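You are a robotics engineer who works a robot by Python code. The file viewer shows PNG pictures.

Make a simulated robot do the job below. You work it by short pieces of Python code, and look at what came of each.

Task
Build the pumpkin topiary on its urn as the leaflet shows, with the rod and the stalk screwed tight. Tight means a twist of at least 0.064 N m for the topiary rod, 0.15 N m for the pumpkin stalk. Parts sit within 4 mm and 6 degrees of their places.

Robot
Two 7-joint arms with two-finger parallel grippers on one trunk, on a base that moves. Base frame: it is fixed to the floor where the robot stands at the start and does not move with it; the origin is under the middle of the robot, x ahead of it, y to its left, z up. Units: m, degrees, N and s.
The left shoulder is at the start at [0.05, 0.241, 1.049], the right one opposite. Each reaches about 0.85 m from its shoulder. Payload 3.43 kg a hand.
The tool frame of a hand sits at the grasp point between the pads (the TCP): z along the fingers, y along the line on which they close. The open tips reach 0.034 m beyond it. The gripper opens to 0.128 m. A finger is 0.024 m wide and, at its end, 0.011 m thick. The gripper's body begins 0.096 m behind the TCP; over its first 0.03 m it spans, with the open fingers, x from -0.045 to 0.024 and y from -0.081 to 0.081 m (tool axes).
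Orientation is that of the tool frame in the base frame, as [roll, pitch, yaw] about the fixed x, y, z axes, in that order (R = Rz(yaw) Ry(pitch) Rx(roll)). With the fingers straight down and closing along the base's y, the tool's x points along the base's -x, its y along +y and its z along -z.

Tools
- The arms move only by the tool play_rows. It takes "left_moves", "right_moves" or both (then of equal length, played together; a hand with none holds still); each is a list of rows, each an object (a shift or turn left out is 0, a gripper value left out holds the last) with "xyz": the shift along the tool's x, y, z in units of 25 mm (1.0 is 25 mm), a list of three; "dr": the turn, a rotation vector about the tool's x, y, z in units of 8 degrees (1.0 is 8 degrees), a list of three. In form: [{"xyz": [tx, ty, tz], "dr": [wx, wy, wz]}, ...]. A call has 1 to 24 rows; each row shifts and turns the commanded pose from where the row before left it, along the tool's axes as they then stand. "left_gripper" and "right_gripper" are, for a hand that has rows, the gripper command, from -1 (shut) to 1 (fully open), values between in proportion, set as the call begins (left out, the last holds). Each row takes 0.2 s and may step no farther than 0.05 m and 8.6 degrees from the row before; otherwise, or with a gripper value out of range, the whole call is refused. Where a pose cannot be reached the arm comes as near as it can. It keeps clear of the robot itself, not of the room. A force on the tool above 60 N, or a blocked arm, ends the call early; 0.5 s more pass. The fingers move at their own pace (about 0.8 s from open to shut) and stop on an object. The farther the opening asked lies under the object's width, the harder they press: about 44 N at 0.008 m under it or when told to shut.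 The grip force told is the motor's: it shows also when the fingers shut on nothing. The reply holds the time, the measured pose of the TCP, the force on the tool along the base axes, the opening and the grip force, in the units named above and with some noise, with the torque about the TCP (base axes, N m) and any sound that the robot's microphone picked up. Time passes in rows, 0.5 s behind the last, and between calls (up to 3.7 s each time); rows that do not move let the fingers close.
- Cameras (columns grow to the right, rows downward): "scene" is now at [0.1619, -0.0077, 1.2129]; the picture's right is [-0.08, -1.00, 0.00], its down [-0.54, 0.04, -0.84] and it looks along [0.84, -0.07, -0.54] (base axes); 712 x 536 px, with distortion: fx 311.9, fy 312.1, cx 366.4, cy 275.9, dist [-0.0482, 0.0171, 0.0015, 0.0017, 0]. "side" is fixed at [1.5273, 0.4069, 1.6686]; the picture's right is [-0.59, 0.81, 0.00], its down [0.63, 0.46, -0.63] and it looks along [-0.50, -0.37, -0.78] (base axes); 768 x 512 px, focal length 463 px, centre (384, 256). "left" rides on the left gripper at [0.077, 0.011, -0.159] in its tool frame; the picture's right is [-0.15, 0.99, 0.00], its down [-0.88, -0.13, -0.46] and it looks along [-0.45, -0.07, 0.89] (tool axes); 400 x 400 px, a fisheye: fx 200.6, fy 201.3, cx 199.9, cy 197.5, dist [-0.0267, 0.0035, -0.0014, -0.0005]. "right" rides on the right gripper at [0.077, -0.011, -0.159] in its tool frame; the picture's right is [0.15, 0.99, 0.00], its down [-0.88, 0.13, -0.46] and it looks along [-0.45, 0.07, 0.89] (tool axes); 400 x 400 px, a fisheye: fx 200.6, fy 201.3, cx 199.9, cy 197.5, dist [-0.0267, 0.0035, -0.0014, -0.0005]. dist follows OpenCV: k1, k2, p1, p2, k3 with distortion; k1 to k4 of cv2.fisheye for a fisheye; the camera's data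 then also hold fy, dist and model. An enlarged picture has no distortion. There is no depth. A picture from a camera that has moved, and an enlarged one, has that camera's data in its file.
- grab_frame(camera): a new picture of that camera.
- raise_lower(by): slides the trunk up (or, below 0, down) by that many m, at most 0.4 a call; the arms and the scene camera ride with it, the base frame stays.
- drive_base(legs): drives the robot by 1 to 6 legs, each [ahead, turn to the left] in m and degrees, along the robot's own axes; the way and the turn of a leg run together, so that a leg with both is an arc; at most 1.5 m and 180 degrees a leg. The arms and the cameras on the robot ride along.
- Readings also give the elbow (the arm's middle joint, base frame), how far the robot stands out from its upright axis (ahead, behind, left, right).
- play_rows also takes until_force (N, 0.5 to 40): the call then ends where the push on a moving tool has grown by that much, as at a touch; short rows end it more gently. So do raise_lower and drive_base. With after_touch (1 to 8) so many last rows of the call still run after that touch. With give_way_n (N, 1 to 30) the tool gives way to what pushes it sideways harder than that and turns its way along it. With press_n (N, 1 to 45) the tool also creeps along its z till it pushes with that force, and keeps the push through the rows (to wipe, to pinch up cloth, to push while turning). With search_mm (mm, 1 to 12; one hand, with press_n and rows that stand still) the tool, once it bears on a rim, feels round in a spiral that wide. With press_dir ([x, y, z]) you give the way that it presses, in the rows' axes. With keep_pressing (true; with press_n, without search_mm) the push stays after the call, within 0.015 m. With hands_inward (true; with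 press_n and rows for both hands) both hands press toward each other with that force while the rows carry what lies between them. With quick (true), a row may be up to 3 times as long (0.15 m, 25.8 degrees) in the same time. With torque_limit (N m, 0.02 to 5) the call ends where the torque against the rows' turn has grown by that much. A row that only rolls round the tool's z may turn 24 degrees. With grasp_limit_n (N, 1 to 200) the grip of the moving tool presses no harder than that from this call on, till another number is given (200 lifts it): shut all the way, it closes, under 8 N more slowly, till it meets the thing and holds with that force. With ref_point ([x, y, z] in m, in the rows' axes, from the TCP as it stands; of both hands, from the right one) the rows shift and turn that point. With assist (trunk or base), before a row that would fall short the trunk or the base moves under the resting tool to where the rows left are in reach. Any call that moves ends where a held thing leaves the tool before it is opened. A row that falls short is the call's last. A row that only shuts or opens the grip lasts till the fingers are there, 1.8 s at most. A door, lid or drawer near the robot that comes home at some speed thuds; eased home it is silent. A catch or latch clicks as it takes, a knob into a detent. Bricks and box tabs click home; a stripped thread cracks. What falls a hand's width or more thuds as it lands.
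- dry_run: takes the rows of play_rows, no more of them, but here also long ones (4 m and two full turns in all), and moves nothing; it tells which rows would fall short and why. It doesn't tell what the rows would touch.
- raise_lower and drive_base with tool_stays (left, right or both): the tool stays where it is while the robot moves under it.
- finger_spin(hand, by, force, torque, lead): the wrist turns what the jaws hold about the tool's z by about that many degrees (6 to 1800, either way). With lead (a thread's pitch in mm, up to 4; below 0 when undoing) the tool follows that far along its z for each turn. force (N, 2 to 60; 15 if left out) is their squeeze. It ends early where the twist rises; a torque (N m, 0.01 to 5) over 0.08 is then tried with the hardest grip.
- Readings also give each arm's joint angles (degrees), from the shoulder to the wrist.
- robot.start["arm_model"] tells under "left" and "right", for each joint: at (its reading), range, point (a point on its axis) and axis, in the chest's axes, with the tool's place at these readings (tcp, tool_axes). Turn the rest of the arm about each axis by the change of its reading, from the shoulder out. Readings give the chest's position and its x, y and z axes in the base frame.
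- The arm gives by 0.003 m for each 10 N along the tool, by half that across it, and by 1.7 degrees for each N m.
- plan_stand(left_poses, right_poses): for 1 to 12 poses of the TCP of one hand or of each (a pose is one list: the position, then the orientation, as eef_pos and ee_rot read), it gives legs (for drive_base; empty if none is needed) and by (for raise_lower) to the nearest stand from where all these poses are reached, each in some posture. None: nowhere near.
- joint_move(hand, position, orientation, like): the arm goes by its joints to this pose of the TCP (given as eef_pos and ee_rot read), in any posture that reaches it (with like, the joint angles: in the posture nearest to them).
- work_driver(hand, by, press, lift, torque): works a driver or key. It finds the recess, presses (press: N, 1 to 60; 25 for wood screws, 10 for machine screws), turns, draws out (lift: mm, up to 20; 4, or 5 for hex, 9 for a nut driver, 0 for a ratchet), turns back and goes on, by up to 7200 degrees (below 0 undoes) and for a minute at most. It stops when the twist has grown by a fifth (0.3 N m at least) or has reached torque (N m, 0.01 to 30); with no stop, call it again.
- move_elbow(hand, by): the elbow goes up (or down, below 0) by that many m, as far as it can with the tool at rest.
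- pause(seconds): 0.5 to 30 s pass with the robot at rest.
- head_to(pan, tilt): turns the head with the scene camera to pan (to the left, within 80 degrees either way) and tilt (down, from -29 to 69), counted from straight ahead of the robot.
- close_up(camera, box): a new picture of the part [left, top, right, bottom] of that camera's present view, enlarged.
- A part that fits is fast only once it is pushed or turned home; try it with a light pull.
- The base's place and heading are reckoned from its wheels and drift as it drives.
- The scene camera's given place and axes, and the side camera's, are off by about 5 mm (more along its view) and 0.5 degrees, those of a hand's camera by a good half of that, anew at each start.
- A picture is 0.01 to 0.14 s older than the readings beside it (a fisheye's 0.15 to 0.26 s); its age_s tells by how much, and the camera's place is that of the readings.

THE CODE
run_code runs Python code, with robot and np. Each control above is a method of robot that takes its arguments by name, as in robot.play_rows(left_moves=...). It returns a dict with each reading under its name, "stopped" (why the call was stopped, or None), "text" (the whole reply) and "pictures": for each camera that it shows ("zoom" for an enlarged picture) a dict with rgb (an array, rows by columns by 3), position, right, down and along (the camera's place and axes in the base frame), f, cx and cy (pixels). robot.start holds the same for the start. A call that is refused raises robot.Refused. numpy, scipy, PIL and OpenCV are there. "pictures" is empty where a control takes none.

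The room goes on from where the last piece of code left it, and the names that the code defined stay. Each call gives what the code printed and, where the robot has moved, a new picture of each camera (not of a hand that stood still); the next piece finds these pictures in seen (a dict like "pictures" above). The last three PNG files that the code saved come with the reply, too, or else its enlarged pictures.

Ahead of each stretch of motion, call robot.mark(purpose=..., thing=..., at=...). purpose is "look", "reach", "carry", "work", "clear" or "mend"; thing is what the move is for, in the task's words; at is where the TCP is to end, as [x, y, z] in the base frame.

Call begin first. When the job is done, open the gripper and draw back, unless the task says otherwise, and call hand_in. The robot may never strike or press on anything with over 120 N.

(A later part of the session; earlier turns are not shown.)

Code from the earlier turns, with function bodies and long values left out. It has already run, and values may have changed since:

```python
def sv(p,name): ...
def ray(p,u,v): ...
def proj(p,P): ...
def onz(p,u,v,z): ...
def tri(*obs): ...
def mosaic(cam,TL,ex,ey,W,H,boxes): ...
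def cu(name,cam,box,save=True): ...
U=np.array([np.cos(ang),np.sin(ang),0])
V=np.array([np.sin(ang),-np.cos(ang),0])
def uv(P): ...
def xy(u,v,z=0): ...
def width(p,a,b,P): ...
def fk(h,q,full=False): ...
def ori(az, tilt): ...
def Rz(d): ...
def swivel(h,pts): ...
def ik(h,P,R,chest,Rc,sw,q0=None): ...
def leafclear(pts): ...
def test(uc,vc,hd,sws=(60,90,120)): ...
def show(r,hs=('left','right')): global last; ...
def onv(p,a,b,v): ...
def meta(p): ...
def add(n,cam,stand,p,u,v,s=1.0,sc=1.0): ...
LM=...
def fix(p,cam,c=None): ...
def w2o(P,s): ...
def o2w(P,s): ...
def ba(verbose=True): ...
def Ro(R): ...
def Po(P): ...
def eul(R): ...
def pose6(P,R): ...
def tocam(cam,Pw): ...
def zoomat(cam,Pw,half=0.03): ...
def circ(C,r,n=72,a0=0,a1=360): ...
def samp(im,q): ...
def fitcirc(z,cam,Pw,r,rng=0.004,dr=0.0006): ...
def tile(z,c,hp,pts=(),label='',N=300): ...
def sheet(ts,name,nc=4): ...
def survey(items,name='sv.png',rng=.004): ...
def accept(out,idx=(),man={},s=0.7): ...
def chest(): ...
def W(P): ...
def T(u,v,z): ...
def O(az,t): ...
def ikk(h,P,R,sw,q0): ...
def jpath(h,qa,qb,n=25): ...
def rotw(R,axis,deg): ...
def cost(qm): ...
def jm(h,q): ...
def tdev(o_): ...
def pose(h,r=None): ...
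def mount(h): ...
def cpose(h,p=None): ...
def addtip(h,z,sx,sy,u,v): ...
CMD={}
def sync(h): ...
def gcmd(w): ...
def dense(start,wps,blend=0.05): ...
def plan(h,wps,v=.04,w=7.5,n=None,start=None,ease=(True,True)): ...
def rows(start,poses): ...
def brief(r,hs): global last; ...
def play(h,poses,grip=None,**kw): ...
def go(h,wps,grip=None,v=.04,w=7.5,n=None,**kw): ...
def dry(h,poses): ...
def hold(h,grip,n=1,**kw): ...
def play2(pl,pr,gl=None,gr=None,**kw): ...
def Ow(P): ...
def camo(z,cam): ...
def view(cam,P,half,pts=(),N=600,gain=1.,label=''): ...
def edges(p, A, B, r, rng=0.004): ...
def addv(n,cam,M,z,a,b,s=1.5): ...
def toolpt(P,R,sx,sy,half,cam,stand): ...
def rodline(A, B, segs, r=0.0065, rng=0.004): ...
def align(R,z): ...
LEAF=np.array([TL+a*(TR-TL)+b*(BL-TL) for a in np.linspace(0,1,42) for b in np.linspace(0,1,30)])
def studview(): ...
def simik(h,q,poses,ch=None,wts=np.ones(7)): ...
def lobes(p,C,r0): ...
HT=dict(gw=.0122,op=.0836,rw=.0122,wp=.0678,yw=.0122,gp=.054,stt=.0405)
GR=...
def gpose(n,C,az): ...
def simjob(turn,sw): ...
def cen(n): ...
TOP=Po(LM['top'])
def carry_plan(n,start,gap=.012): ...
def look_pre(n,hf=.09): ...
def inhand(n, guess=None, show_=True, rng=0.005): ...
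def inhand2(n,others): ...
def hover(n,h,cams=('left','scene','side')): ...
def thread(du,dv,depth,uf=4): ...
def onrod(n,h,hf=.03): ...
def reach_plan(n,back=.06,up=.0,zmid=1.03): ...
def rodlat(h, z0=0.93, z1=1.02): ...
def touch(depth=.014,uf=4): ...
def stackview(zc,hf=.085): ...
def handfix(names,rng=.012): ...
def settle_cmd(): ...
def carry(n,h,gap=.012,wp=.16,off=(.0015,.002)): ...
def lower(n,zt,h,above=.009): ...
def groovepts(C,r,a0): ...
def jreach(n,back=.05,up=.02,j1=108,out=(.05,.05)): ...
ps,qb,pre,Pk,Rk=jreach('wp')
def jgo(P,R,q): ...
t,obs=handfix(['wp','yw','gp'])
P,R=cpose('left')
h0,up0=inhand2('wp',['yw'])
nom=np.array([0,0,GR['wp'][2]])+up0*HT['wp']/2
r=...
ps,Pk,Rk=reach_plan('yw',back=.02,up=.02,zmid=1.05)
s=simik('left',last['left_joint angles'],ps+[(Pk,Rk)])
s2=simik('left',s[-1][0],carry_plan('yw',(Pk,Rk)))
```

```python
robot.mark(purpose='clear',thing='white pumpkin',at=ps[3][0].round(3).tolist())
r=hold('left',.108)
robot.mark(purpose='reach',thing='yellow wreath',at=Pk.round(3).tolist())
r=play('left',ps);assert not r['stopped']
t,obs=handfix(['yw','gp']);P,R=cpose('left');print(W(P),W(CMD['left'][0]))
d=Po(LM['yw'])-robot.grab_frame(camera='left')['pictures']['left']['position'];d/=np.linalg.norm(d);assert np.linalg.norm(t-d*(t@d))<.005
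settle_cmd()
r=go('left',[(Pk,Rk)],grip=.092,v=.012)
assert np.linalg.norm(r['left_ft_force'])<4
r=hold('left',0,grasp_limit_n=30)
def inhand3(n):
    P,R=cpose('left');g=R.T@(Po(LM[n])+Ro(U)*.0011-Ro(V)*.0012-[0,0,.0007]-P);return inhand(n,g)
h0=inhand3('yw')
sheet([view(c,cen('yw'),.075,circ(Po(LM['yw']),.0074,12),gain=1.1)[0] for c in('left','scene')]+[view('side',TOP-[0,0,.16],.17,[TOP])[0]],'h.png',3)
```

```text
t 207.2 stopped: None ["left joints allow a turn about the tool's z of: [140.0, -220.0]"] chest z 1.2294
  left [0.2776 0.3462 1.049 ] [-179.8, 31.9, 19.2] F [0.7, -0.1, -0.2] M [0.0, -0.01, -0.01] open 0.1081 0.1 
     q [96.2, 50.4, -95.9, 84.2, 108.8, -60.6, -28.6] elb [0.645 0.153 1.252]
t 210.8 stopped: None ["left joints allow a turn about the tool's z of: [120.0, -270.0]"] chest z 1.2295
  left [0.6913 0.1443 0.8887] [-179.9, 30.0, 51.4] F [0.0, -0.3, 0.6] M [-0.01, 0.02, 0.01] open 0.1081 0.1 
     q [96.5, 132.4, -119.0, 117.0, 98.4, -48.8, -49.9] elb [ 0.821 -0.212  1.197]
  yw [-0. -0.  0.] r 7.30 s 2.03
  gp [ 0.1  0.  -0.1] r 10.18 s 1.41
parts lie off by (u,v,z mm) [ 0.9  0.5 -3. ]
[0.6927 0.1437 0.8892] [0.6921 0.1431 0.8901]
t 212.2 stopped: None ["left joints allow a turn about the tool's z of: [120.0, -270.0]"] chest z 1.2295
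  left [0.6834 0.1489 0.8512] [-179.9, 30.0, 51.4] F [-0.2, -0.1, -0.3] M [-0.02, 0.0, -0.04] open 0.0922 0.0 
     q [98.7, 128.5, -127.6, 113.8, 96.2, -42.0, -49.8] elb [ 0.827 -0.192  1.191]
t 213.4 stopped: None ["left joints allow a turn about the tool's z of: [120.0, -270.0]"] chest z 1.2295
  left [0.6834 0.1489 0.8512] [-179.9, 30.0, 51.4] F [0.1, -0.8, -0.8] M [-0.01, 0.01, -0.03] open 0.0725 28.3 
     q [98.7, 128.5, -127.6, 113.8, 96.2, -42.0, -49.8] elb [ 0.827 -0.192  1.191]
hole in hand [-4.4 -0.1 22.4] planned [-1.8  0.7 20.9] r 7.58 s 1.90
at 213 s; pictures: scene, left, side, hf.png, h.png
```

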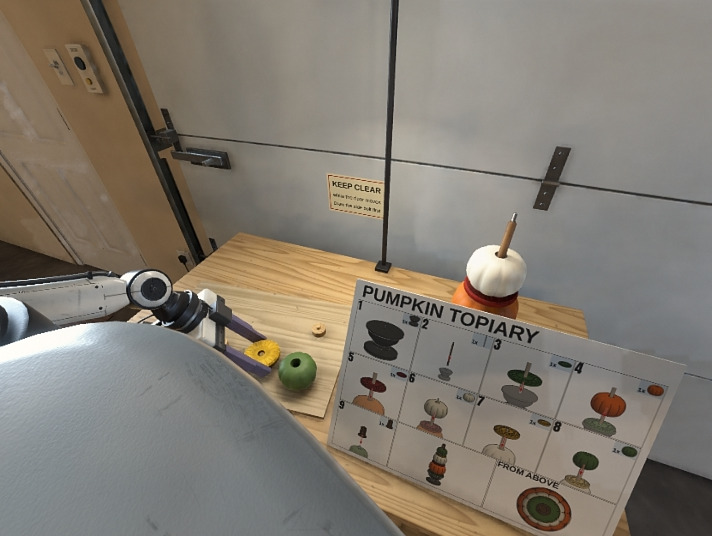

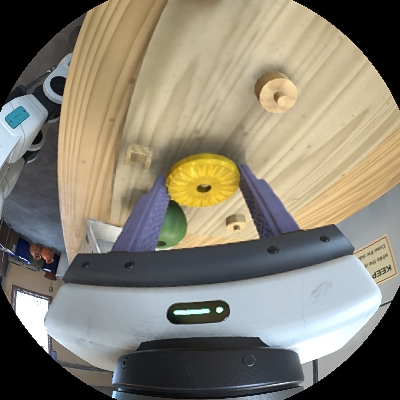

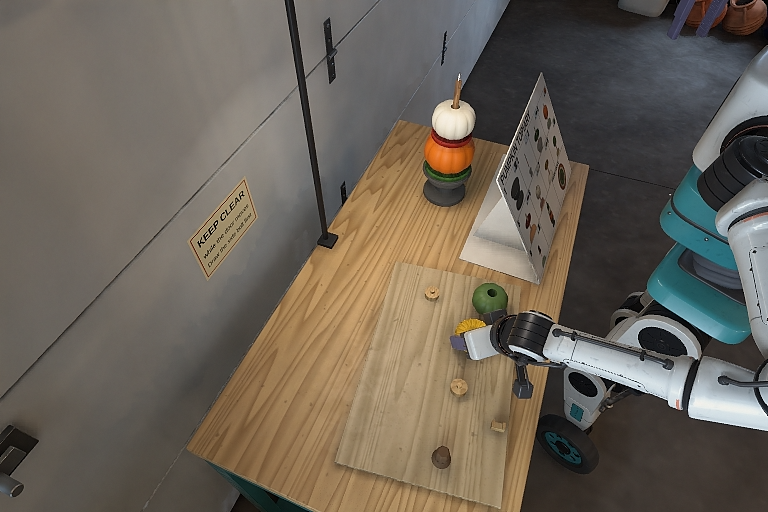

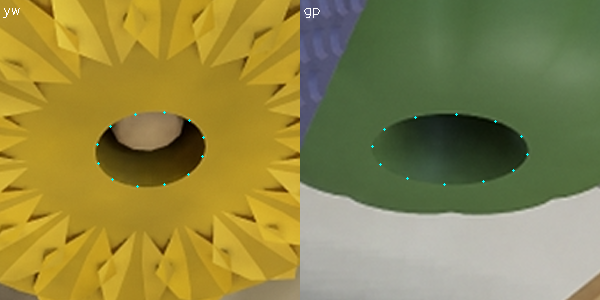

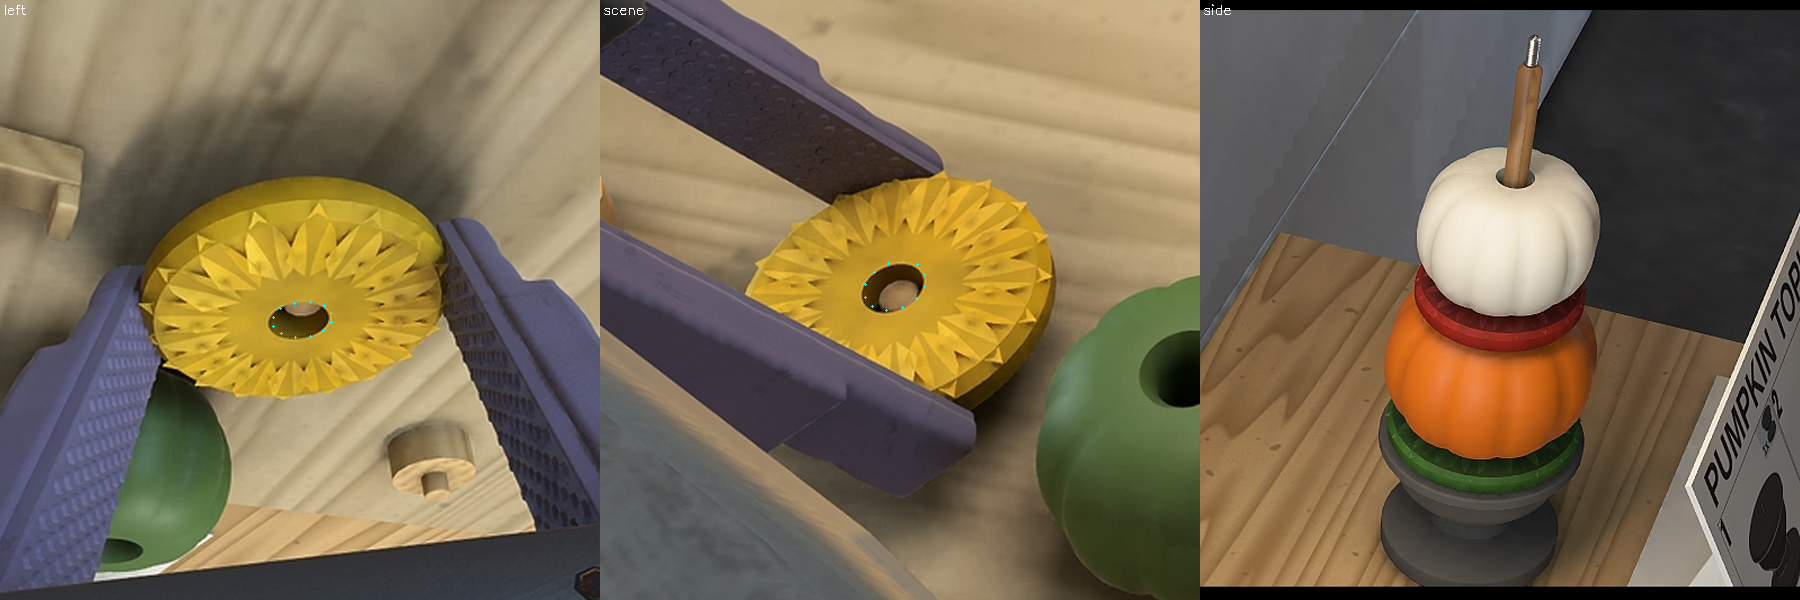

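```python
h0=np.array([-.0033,-.0001,.020])
ps=carry('yw',h0,off=(.0012,.0024))
robot.mark(purpose='carry',thing='yellow wreath',at=(ps[-1][0]-[0,0,.094]).round(3).tolist())
r=play('left',ps)
X=hover('yw',h0);rodlat(h0,1.07,1.105)
```

```text
18 pred [102.  46. -79.  80. 103. -82. -14.] 0.0000 clear 0.256 every row is in reach
t 217.4 stopped: None ["left joints allow a turn about the tool's z of: [160.0, -190.0]"] chest z 1.2294
  left [0.2786 0.3424 1.1845] [179.8, 30.1, 26.6] F [-0.1, -0.1, 0.6] M [-0.02, -0.03, -0.03] open 0.0725 27.9 
     q [102.6, 46.5, -79.8, 81.1, 102.9, -81.0, -13.4] elb [0.628 0.158 1.28 ]
  left hole vs top (u,v) [ 1.5  0.2 23.8] r 7.48 s 1.54
   in hand [-3.2  0.  19.9]
  scene hole vs top (u,v) [ 7.6 -4.  23.8] r 6.76 s 0.62
  side hole vs top (u,v) [-1.3 -0.4 23.8] r 7.50 s 1.61
hole - top, triangulated [ 6.6 -2.6 25.6]  by hand pose [ 1.3  0.1 23.8]  by cmd [ 1.2  2.4 24.2]
hand cam: n [-0.21 -0.98  0.  ] hole-rod along n (mm) [0.9 0.8] s 2.96
at 217 s; pictures: scene, left, side, h.png
```

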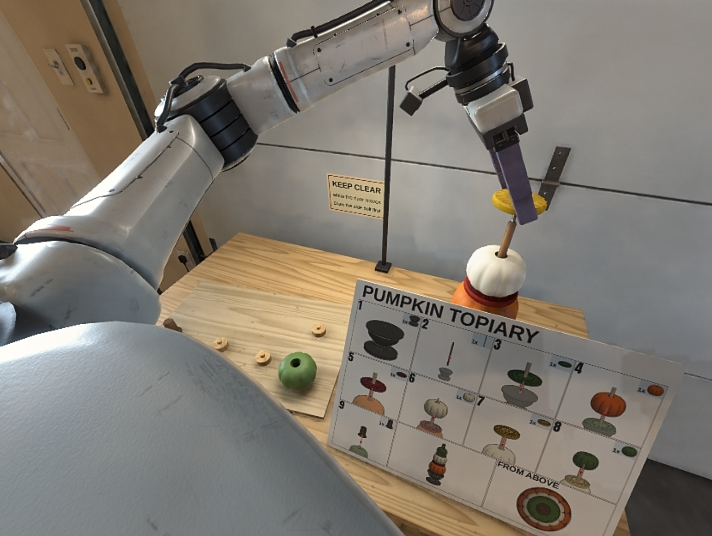

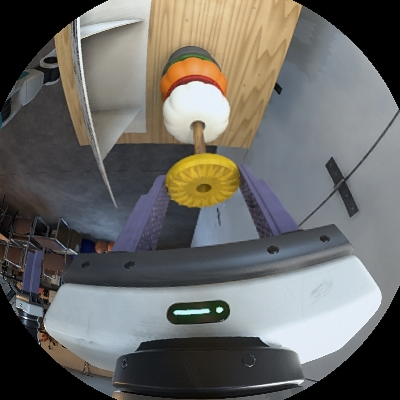

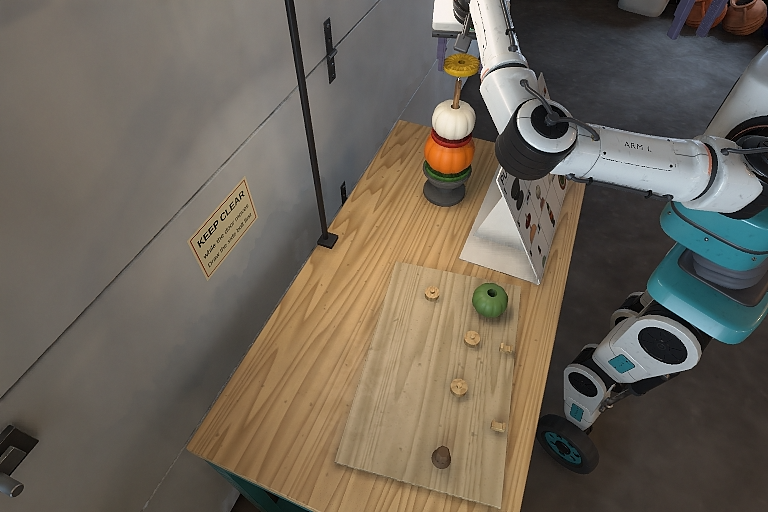

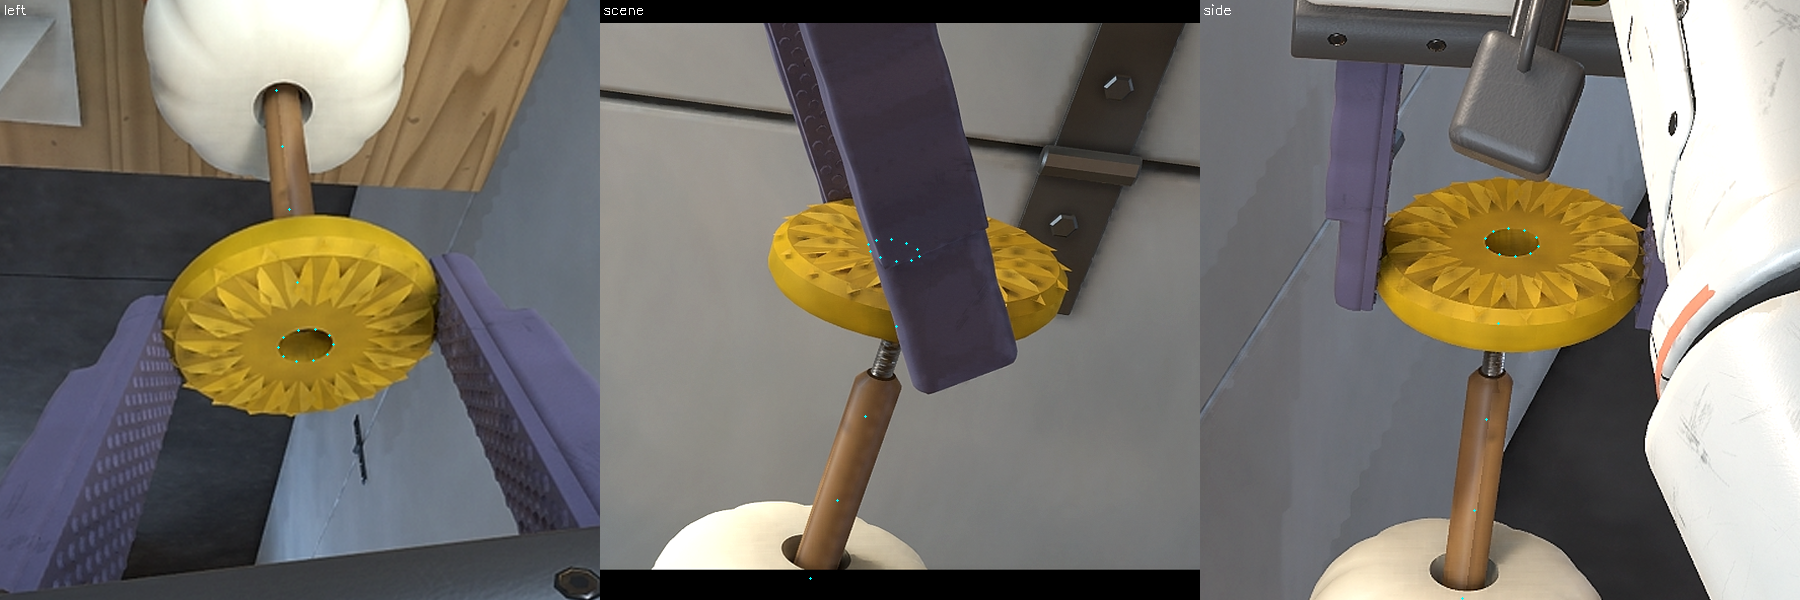

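```python
r=thread(.0005,.0008,.045)
if not r['stopped'] and np.linalg.norm(r['left_ft_force'])<5:
    r=lower('yw',1.0641+HT['yw'],h0,.007)
stackview(1.07)
GR['gp']=(140.3,30,.022,172.4)
ps,Pk,Rk=reach_plan('gp',back=.04,up=.02,zmid=1.08)
s=simik('left',last['left_joint angles'],ps+[(Pk,Rk)]);print(s[-1][0].round())
s2=simik('left',s[-1][0],carry_plan('gp',(Pk,Rk)));print(s2[-1][0].round(),max(x[1] for x in s2))
def handpts(half):
    p=[[x,y*(half+dy),z] for x in(-.012,.012) for y in(-1,1) for dy in(0,.016) for z in np.linspace(-.096,.034,8)]
    p+=[[x,y,z] for x in(-.045,.024) for y in np.linspace(-.085,.085,7) for z in(-.096,-.13)]+[[.077+a,.011+b,-.159+c] for a in(-.02,.02) for b in(-.02,.02) for c in(-.02,.02)]
    return np.array(p)
def handclear(ps,half):
    H=handpts(half);L=Po(LEAF);return min(np.linalg.norm((P+H@R.T)[:,None]-L[None],axis=2).min() for P,R in ps)
print(handclear(ps+[(Pk,Rk)],.047),handclear(carry_plan('gp',(Pk,Rk)),.037))
```

```text
t 219.7 stopped: None ["left joints allow a turn about the tool's z of: [150.0, -190.0]"] chest z 1.2303
  left [0.2788 0.3429 1.1391] [179.8, 30.2, 26.6] F [-0.4, 0.3, 0.4] M [0.01, 0.02, 0.0] open 0.0725 28.1 
     q [98.6, 48.8, -82.1, 84.8, 101.3, -75.4, -13.5] elb [0.638 0.151 1.265]
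t 221.0 stopped: None ["left joints allow a turn about the tool's z of: [150.0, -190.0]"] chest z 1.2303
  left [0.2786 0.3433 1.098 ] [179.8, 30.2, 26.6] F [-0.7, -0.5, 0.5] M [0.01, 0.0, 0.0] open 0.0725 28.4 
     q [94.0, 50.1, -82.7, 87.2, 98.8, -70.9, -13.7] elb [0.64  0.156 1.245]
t 222.5 stopped: stopped in row 5 (left hand): the force on the tool changed by as much as was asked; the commanded pose now lies on the row's line, as far along as the tool got ["left joints allow a turn about the tool's z of: [150.0, -190.0]", "stopped in row 5 (left hand): the force on the tool changed by as much as was asked; the commanded pose now lies on the row's line, as far along as the tool got"] chest z 1.2302
  left [0.2785 0.3425 1.0946] [179.7, 30.1, 26.6] F [-0.3, -0.7, 1.0] M [-0.03, -0.03, 0.06] open 0.0725 28.0 
     q [93.4, 50.1, -82.7, 87.3, 98.4, -70.6, -13.7] elb [0.644 0.152 1.245]
top of part [0.2673 0.347  1.0782] 1.0763
16 pred [  84.  127. -115.  134.   85.  -39.  -25.] 0.0000 clear 0.215 every row is in reach
[  87.  117. -128.  128.   72.  -29.  -14.]
[104.  43. -78.  74. 107. -86. -24.] 3.350126644523924e-05
0.0348382572617305 0.004703282195325602
at 223 s; pictures: scene, left, side, h.png
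```

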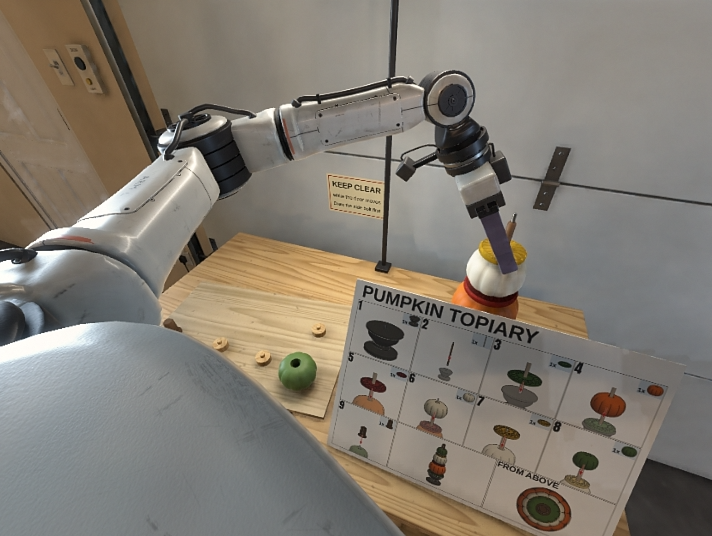

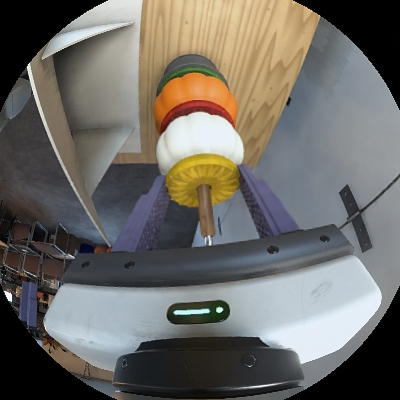

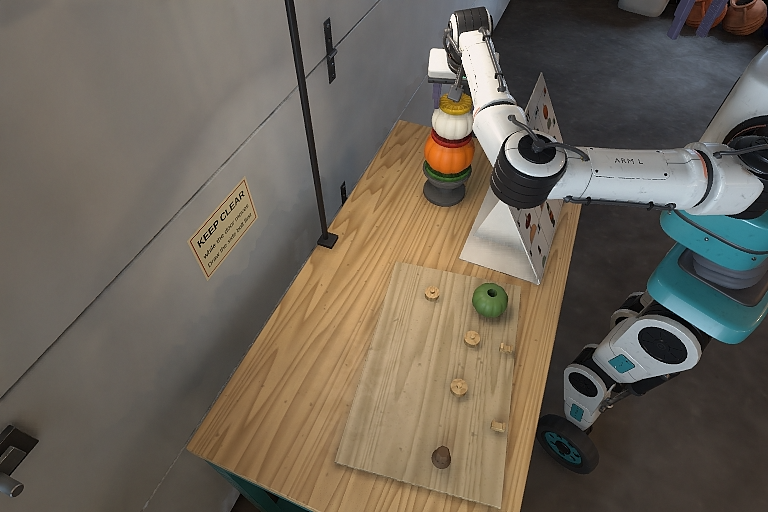

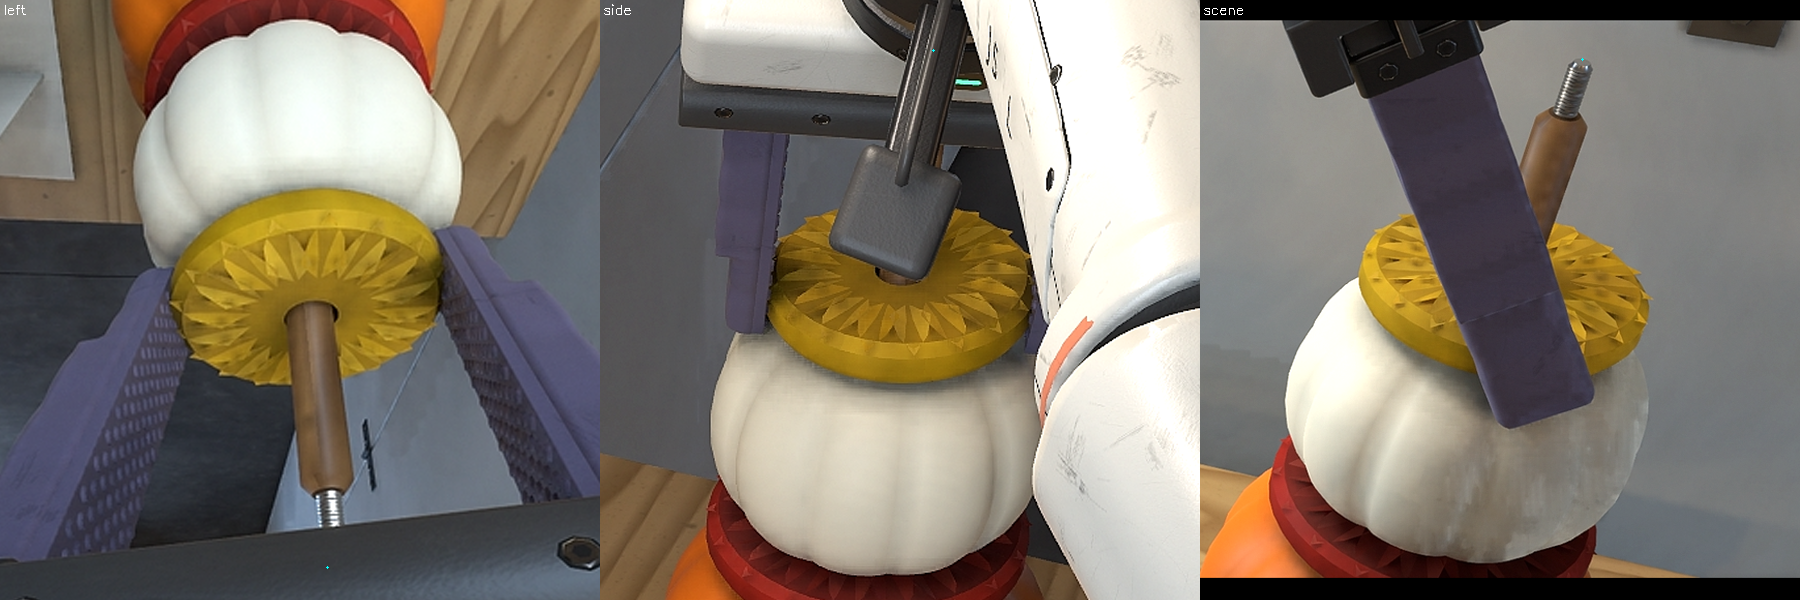

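```python
P0,R0_=CMD['left'];pre=Pk-Rk[:,2]*.04+[0,0,.02]
ps=plan('left',[(P0-R0_[:,2]*.03+Ro(U)*.05,R0_,.03),(T(.56,.31,1.08),R0_,.09),(pre-Rk[:,2]*.02+[0,0,.03],Rk,.04),(pre,Rk)],v=.042,w=7.9)
s=simik('left',last['left_joint angles'],ps+[(Pk,Rk)]);hc=handclear(ps+[(Pk,Rk)],.047);print(len(ps),s[-1][0].round(),hc,dry('left',ps));assert hc>.04
robot.mark(purpose='clear',thing='yellow wreath',at=ps[3][0].round(3).tolist())
r=hold('left',.094)
robot.mark(purpose='reach',thing='green pumpkin',at=Pk.round(3).tolist())
r=play('left',ps);assert not r['stopped']
t,obs=handfix(['gp']);P,R=cpose('left');print(W(P),W(CMD['left'][0]));assert np.linalg.norm(t)<.005
settle_cmd()
r=go('left',[(Pk,Rk)],v=.015)
assert np.linalg.norm(r['left_ft_force'])<4
r=hold('left',0,grasp_limit_n=35)
h0=inhand3('gp')
sheet([view(c,cen('gp'),.075,circ(Po(LM['gp']),.0104,12),gain=1.1)[0] for c in('left','scene')]+[view('side',TOP-[0,0,.16],.17,[TOP])[0]],'h.png',3)
```

```text
15 [  82.  115. -124.  128.   71.  -26.  -12.] 0.05440057208690838 every row is in reach
t 223.3 stopped: None ["left joints allow a turn about the tool's z of: [150.0, -190.0]"] chest z 1.2303
  left [0.2785 0.3425 1.0945] [179.7, 30.1, 26.6] F [0.3, 0.2, 0.1] M [-0.03, 0.02, -0.02] open 0.0943 0.2 
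     q [93.4, 50.1, -82.7, 87.3, 98.4, -70.6, -13.6] elb [0.644 0.152 1.245]
t 226.7 stopped: None ["left joints allow a turn about the tool's z of: [150.0, -200.0]"] chest z 1.228
  left [0.6047 0.1266 0.9109] [-179.9, 30.0, 51.2] F [0.3, -0.7, 0.5] M [-0.03, 0.01, -0.01] open 0.0943 0.0 
     q [79.2, 126.1, -111.6, 133.9, 86.0, -35.8, -24.4] elb [ 0.83  -0.18   1.251]
  gp [ 0. -0. -0.] r 10.44 s 1.62
parts lie off by (u,v,z mm) [ 1.6  1.  -0.8]
[0.6054 0.1278 0.9127] [0.604  0.1272 0.9104]
t 228.3 stopped: None ["left joints allow a turn about the tool's z of: [340.0, -200.0]"] chest z 1.2312
  left [0.5898 0.1378 0.8537] [-179.9, 29.9, 51.2] F [-0.5, 0.4, 0.0] M [-0.01, 0.03, -0.03] open 0.0943 0.0 
     q [83.0, 115.4, -125.5, 128.0, 71.1, -26.6, -12.2] elb [ 0.836 -0.126  1.232]
t 229.4 stopped: None ["left joints allow a turn about the tool's z of: [340.0, -200.0]"] chest z 1.2312
  left [0.5897 0.1379 0.8536] [-179.9, 30.0, 51.2] F [0.4, 0.4, -0.4] M [-0.01, -0.02, -0.01] open 0.0705 32.0 
     q [83.0, 115.4, -125.5, 128.0, 71.1, -26.6, -12.1] elb [ 0.836 -0.126  1.232]
hole in hand [-15.5  -0.2  -0.7] planned [-13.4  -0.   -1.9] r 10.60 s 1.65
at 229 s; pictures: scene, left, side, hf.png, h.png
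```

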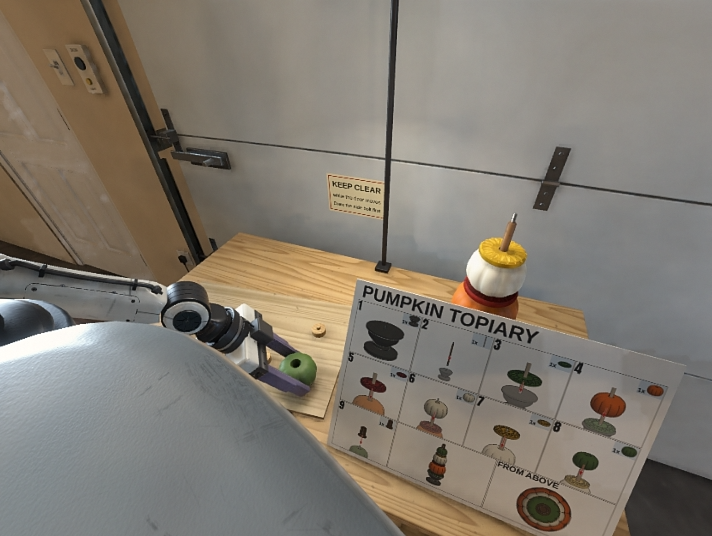

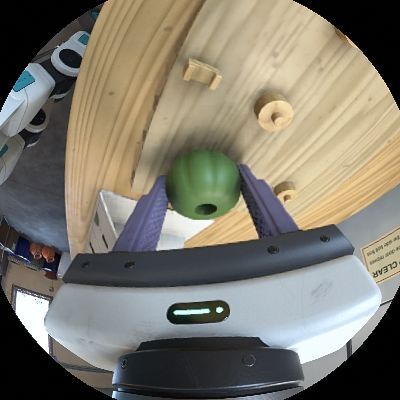

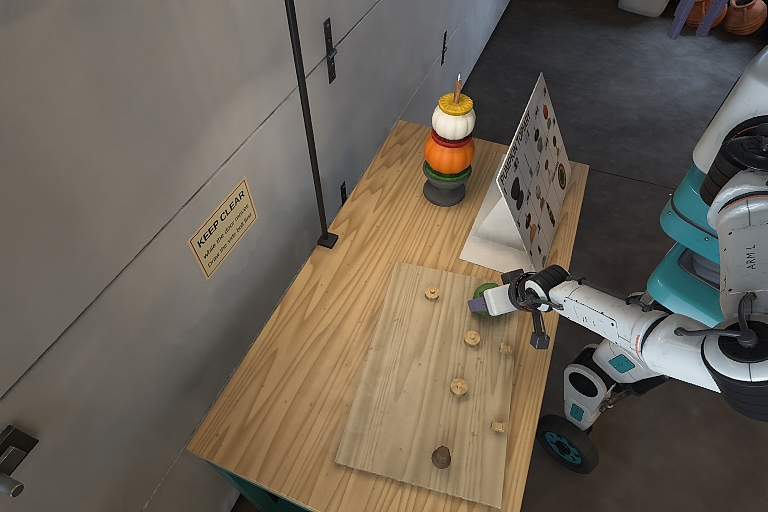

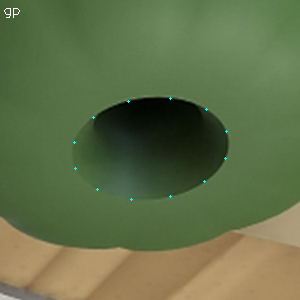

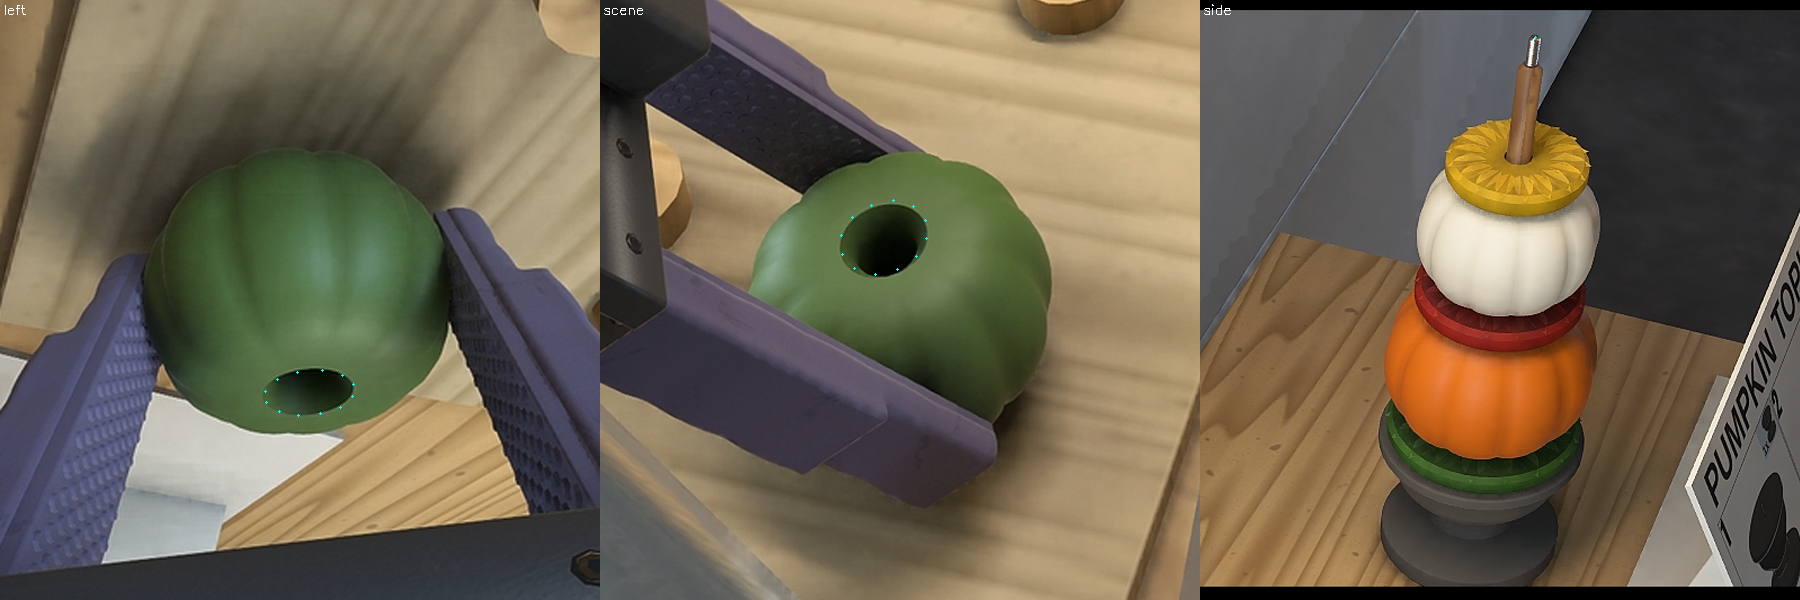

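```python
h0=np.array([-.0148,-.0002,-.0019])
P0,R0_=CMD['left'];Rh=O(172.4,30);Ph=TOP+[0,0,HT['gp']+.012]-Rh@h0+Ro(U)*.0015+Ro(V)*.0026
ps=plan('left',[(P0+[0,0,.06],R0_,.03),(T(.57,.29,1.10),O(155,30),.1),(Ph+Ro(U)*.12,Rh,.06),(Ph,Rh)],v=.04,w=7.8)
s=simik('left',last['left_joint angles'],ps);hc=handclear(ps,.037);pc=min(np.linalg.norm(Po(LEAF)-(P+R[:,2]*.022),axis=1).min() for P,R in ps)-.04
print(len(ps),s[-1][0].round(),hc,pc,dry('left',ps));assert min(hc,pc)>.035
robot.mark(purpose='carry',thing='green pumpkin',at=(Ph-[0,0,.081]).round(3).tolist())
r=play('left',ps)
X=hover('gp',h0);rodlat(h0,1.08,1.10)
```

```text
17 [102.  43. -76.  73. 105. -87. -24.] 0.05687075813494731 0.07188659749083412 every row is in reach
t 233.2 stopped: None ["left joints allow a turn about the tool's z of: [150.0, -200.0]"] chest z 1.231
  left [0.2759 0.344  1.1996] [-179.7, 29.8, 19.1] F [-0.4, -0.7, 0.0] M [0.01, 0.0, 0.03] open 0.0706 32.0 
     q [102.7, 43.2, -77.5, 73.3, 106.3, -86.0, -24.2] elb [0.613 0.16  1.286]
  left hole vs top (u,v) [ 0.9  1.1 63.6] r 10.55 s 1.06
   in hand [-14.8  -0.1  -1.9]
  scene hole vs top (u,v) [-0.9  1.8 63.6] r 10.32 s 0.47
  side hole vs top (u,v) [-3.8  0.3 63.6] r 10.46 s 1.04
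hole - top, triangulated [-0.7 -0.4 64.8]  by hand pose [ 0.8  1.  63.6]  by cmd [ 1.5  2.6 66. ]
hand cam: n [-0.06 -1.    0.  ] hole-rod along n (mm) [0.5 0.5] s 2.15
at 233 s; pictures: scene, left, side, h.png
```

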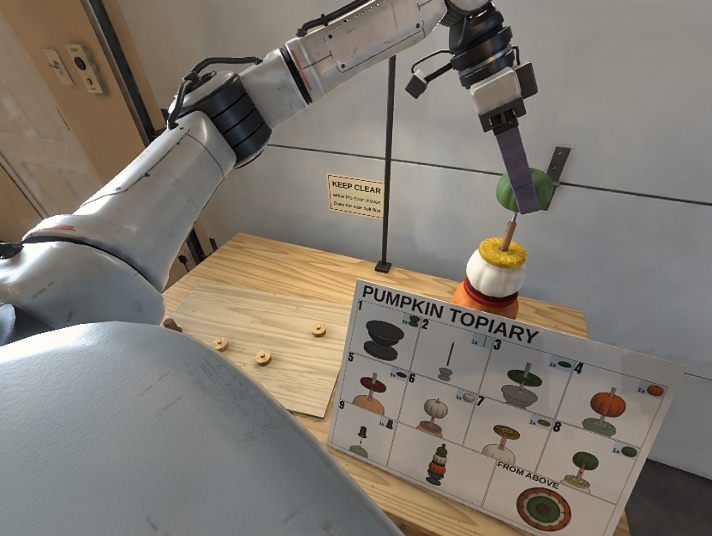

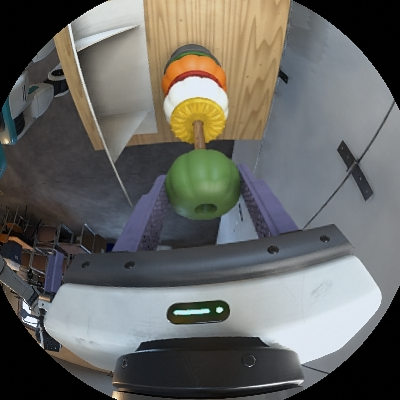

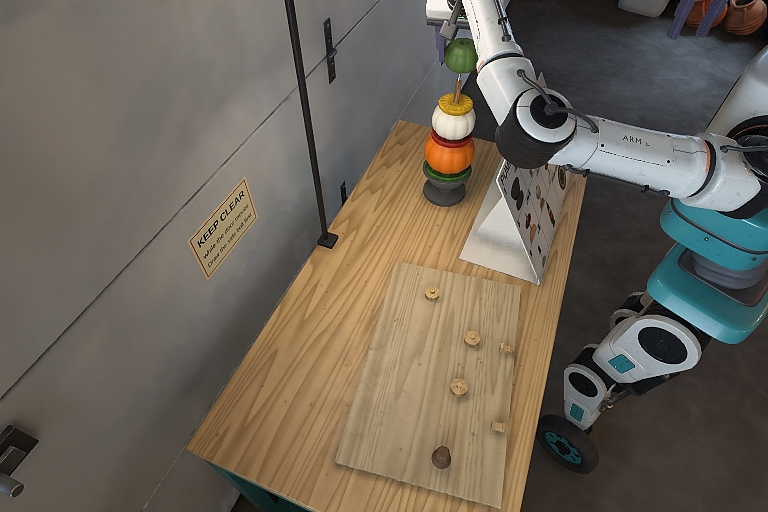

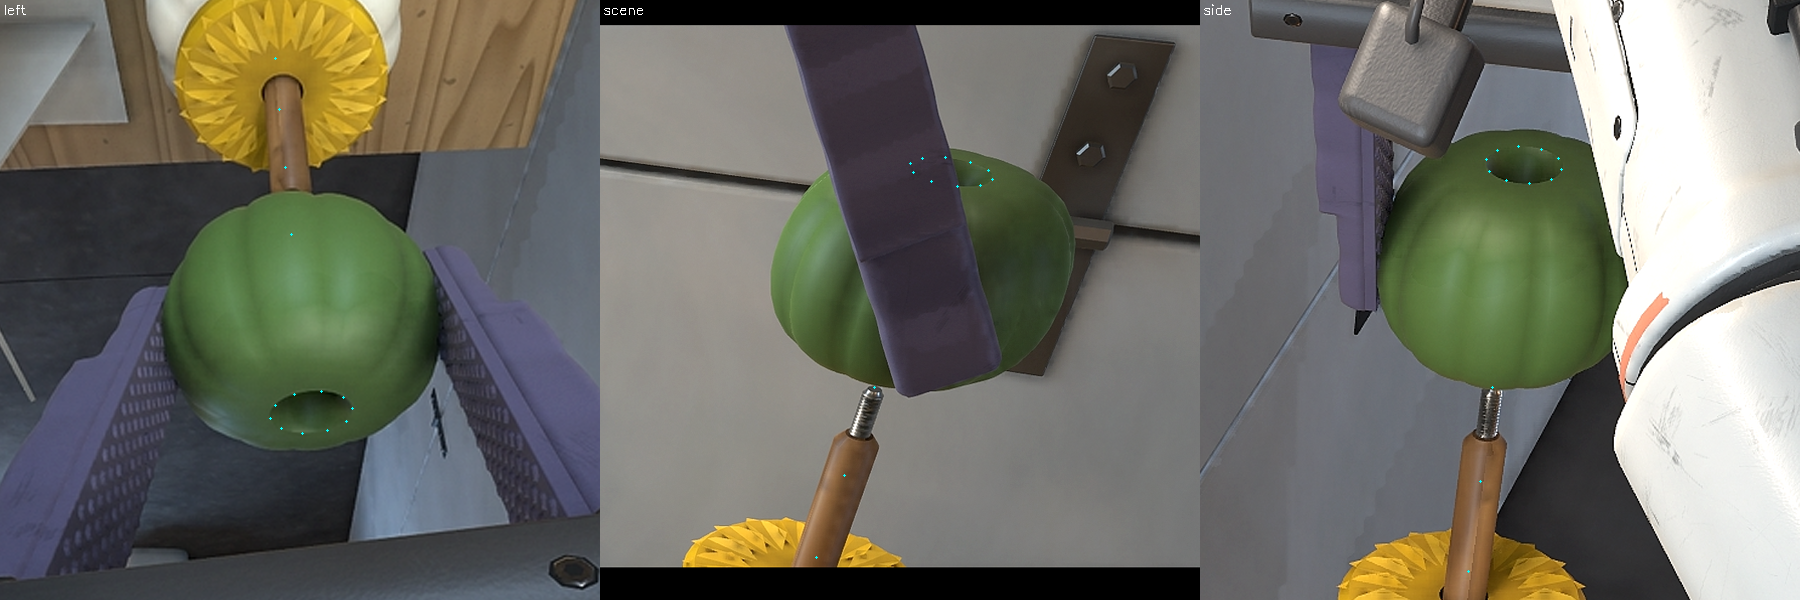

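```python
P0,R0_=CMD['left'];P0=P0+Ro(U)*.001+Ro(V)*.0005
r=play('left',[(P0-[0,0,k],R0_) for k in np.r_[np.arange(.005,.0701,.005),np.arange(.073,.089,.002)]],until_force=4)
P,R=cpose('left');print('top of part',W(P+R@h0));stackview(1.11,.06)
GR['stt']=(90,0,.0255,108)
ps,Pk,Rk=reach_plan('stt',back=.055,zmid=1.12)
s=simik('left',last['left_joint angles'],ps+[(Pk,Rk)]);print(s[-1][0].round(),W(Pk),handclear(ps,.045))
cp_=carry_plan('stt',(Pk,Rk),.008);s2=simik('left',s[-1][0],cp_);print(s2[-1][0].round(),max(x[1] for x in s2),W(cp_[-1][0]),dry('left',ps+[(Pk,Rk)]+cp_))
```

```text
t 238.0 stopped: stopped in row 21 (left hand): the force on the tool changed by as much as was asked; the commanded pose now lies on the row's line, as far along as the tool got ["left joints allow a turn about the tool's z of: [140.0, -200.0]", "stopped in row 21 (left hand): the force on the tool changed by as much as was asked; the commanded pose now lies on the row's line, as far along as the tool got"] chest z 1.231
  left [0.2779 0.3445 1.1197] [-179.9, 30.1, 19.0] F [0.5, 0.1, 0.1] M [-0.01, 0.01, 0.02] open 0.0706 32.3 
     q [94.9, 47.5, -80.0, 80.5, 103.7, -76.6, -24.8] elb [0.63  0.156 1.253]
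top of part [0.2663 0.3475 1.1301]
21 pred [  90.  118. -106.   81.   93.  -74.  -12.] 0.0000 clear 0.230 every row is in reach
[  93.  114. -118.   77.   95.  -65.  -13.] [0.9183 0.1451 0.8558] 0.07810353345256152
[ 108.   17.  -82.   43.   92. -111.   34.] 6.395665291052229e-05 [0.2645 0.345  1.1996] every row is in reach
at 238 s; pictures: scene, left, side, h.png
```

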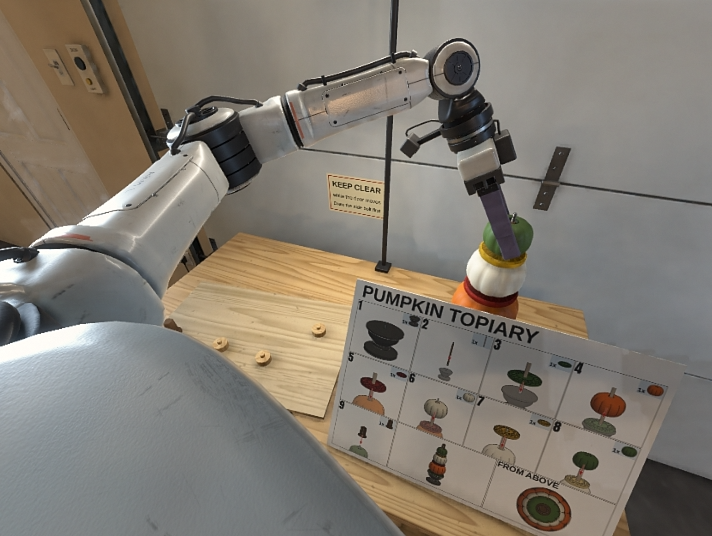

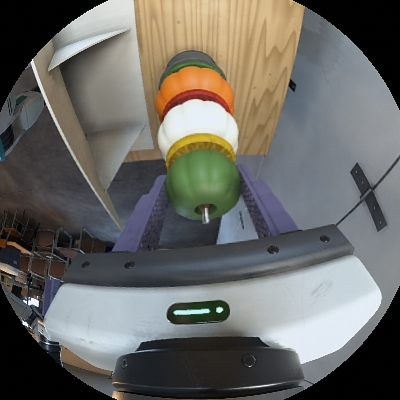

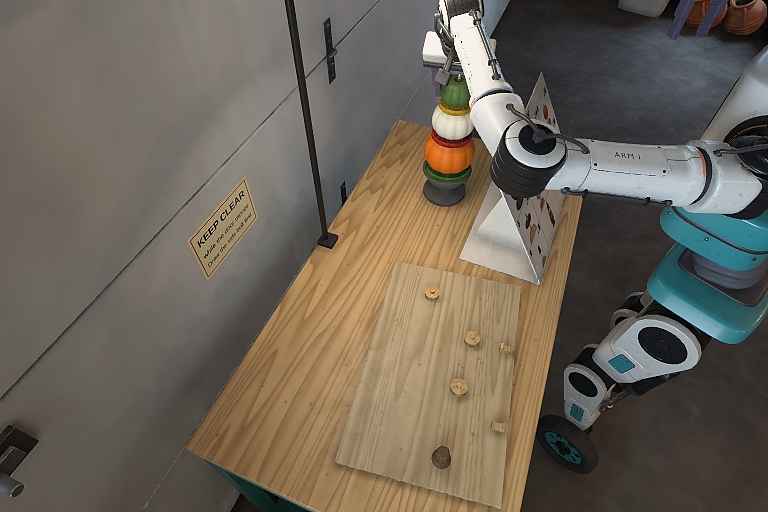

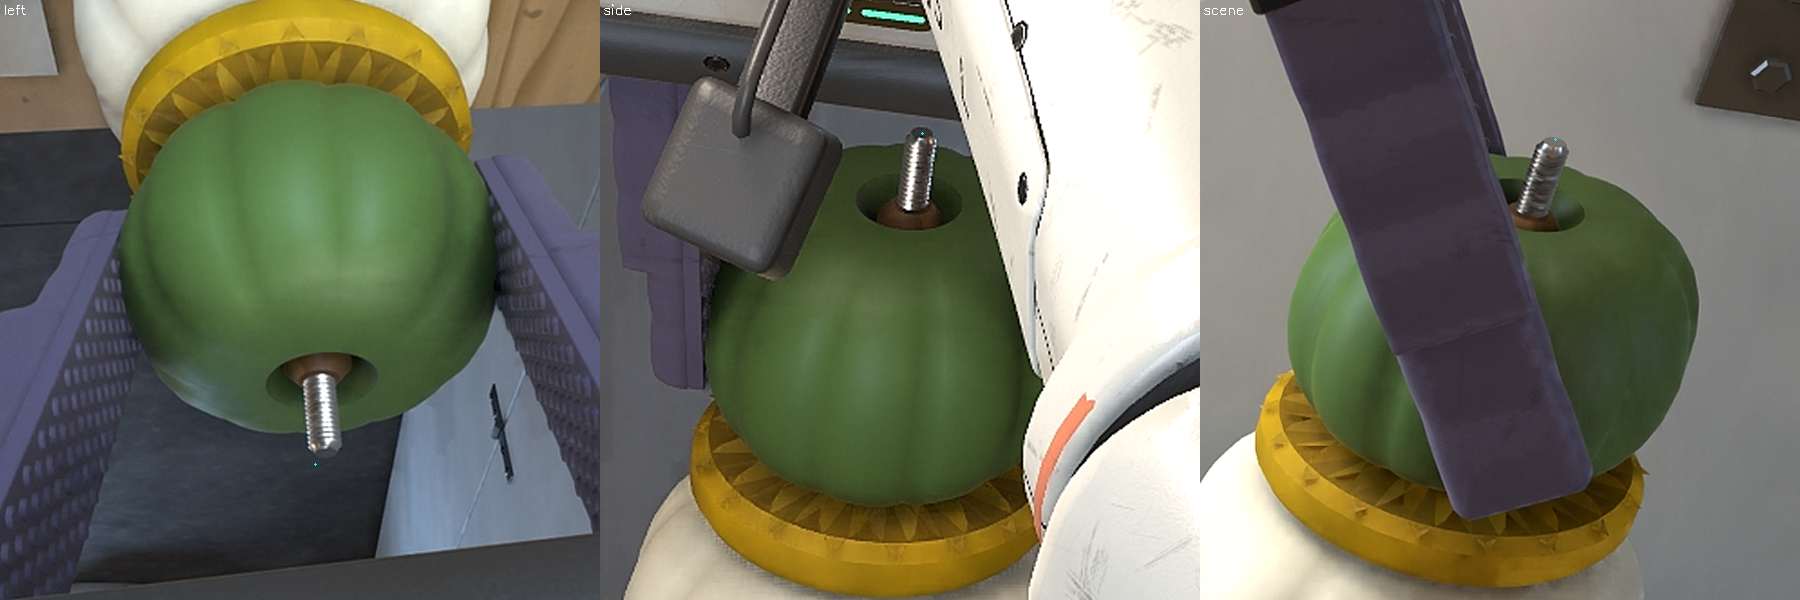

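```python
robot.mark(purpose='clear',thing='green pumpkin',at=ps[3][0].round(3).tolist())
r=hold('left',.086)
robot.mark(purpose='reach',thing='pumpkin stalk',at=Pk.round(3).tolist())
r=play('left',ps);assert not r['stopped']
t,obs=handfix(['stt']);P,R=cpose('left');print(W(P),W(CMD['left'][0]),eul(R),eul(Rk))
def stalkview(C,cams=('left','side','scene'),hf=.04):
    sheet([view(c,C-[0,0,.02],hf,list(circ(C,.0086,10))+list(circ(C-[0,0,.039],.017,20)),gain=1.5)[0] for c in cams],'h.png',len(cams))
stalkview(Po(LM['stt']),('left','side'),.06)
```

```text
t 238.5 stopped: None ["left joints allow a turn about the tool's z of: [140.0, -200.0]"] chest z 1.231
  left [0.278  0.3445 1.1195] [-179.9, 30.1, 19.0] F [0.3, -0.3, -0.7] M [0.02, 0.0, 0.0] open 0.0857 0.0 
     q [94.9, 47.5, -80.0, 80.5, 103.7, -76.6, -24.8] elb [0.63  0.156 1.253]
t 243.2 stopped: None ["left joints allow a turn about the tool's z of: [160.0, -180.0]"] chest z 1.2308
  left [0.919  0.1441 0.9119] [-180.0, -0.1, 101.4] F [-0.1, 0.3, 0.8] M [0.01, -0.01, 0.0] open 0.0857 0.0 
     q [90.1, 118.0, -105.1, 81.4, 92.2, -75.4, -12.9] elb [ 0.836 -0.133  1.224]
  stt dropped 0.7444965576891444
parts lie off by (u,v,z mm) [0. 0. 0.]
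[0.9199 0.144  0.9124] [0.9183 0.1451 0.9108] [-179.9544   -0.1583  101.315 ] [-180.        0.      101.4932]
at 243 s; pictures: scene, left, side, hf.png, h.png
```

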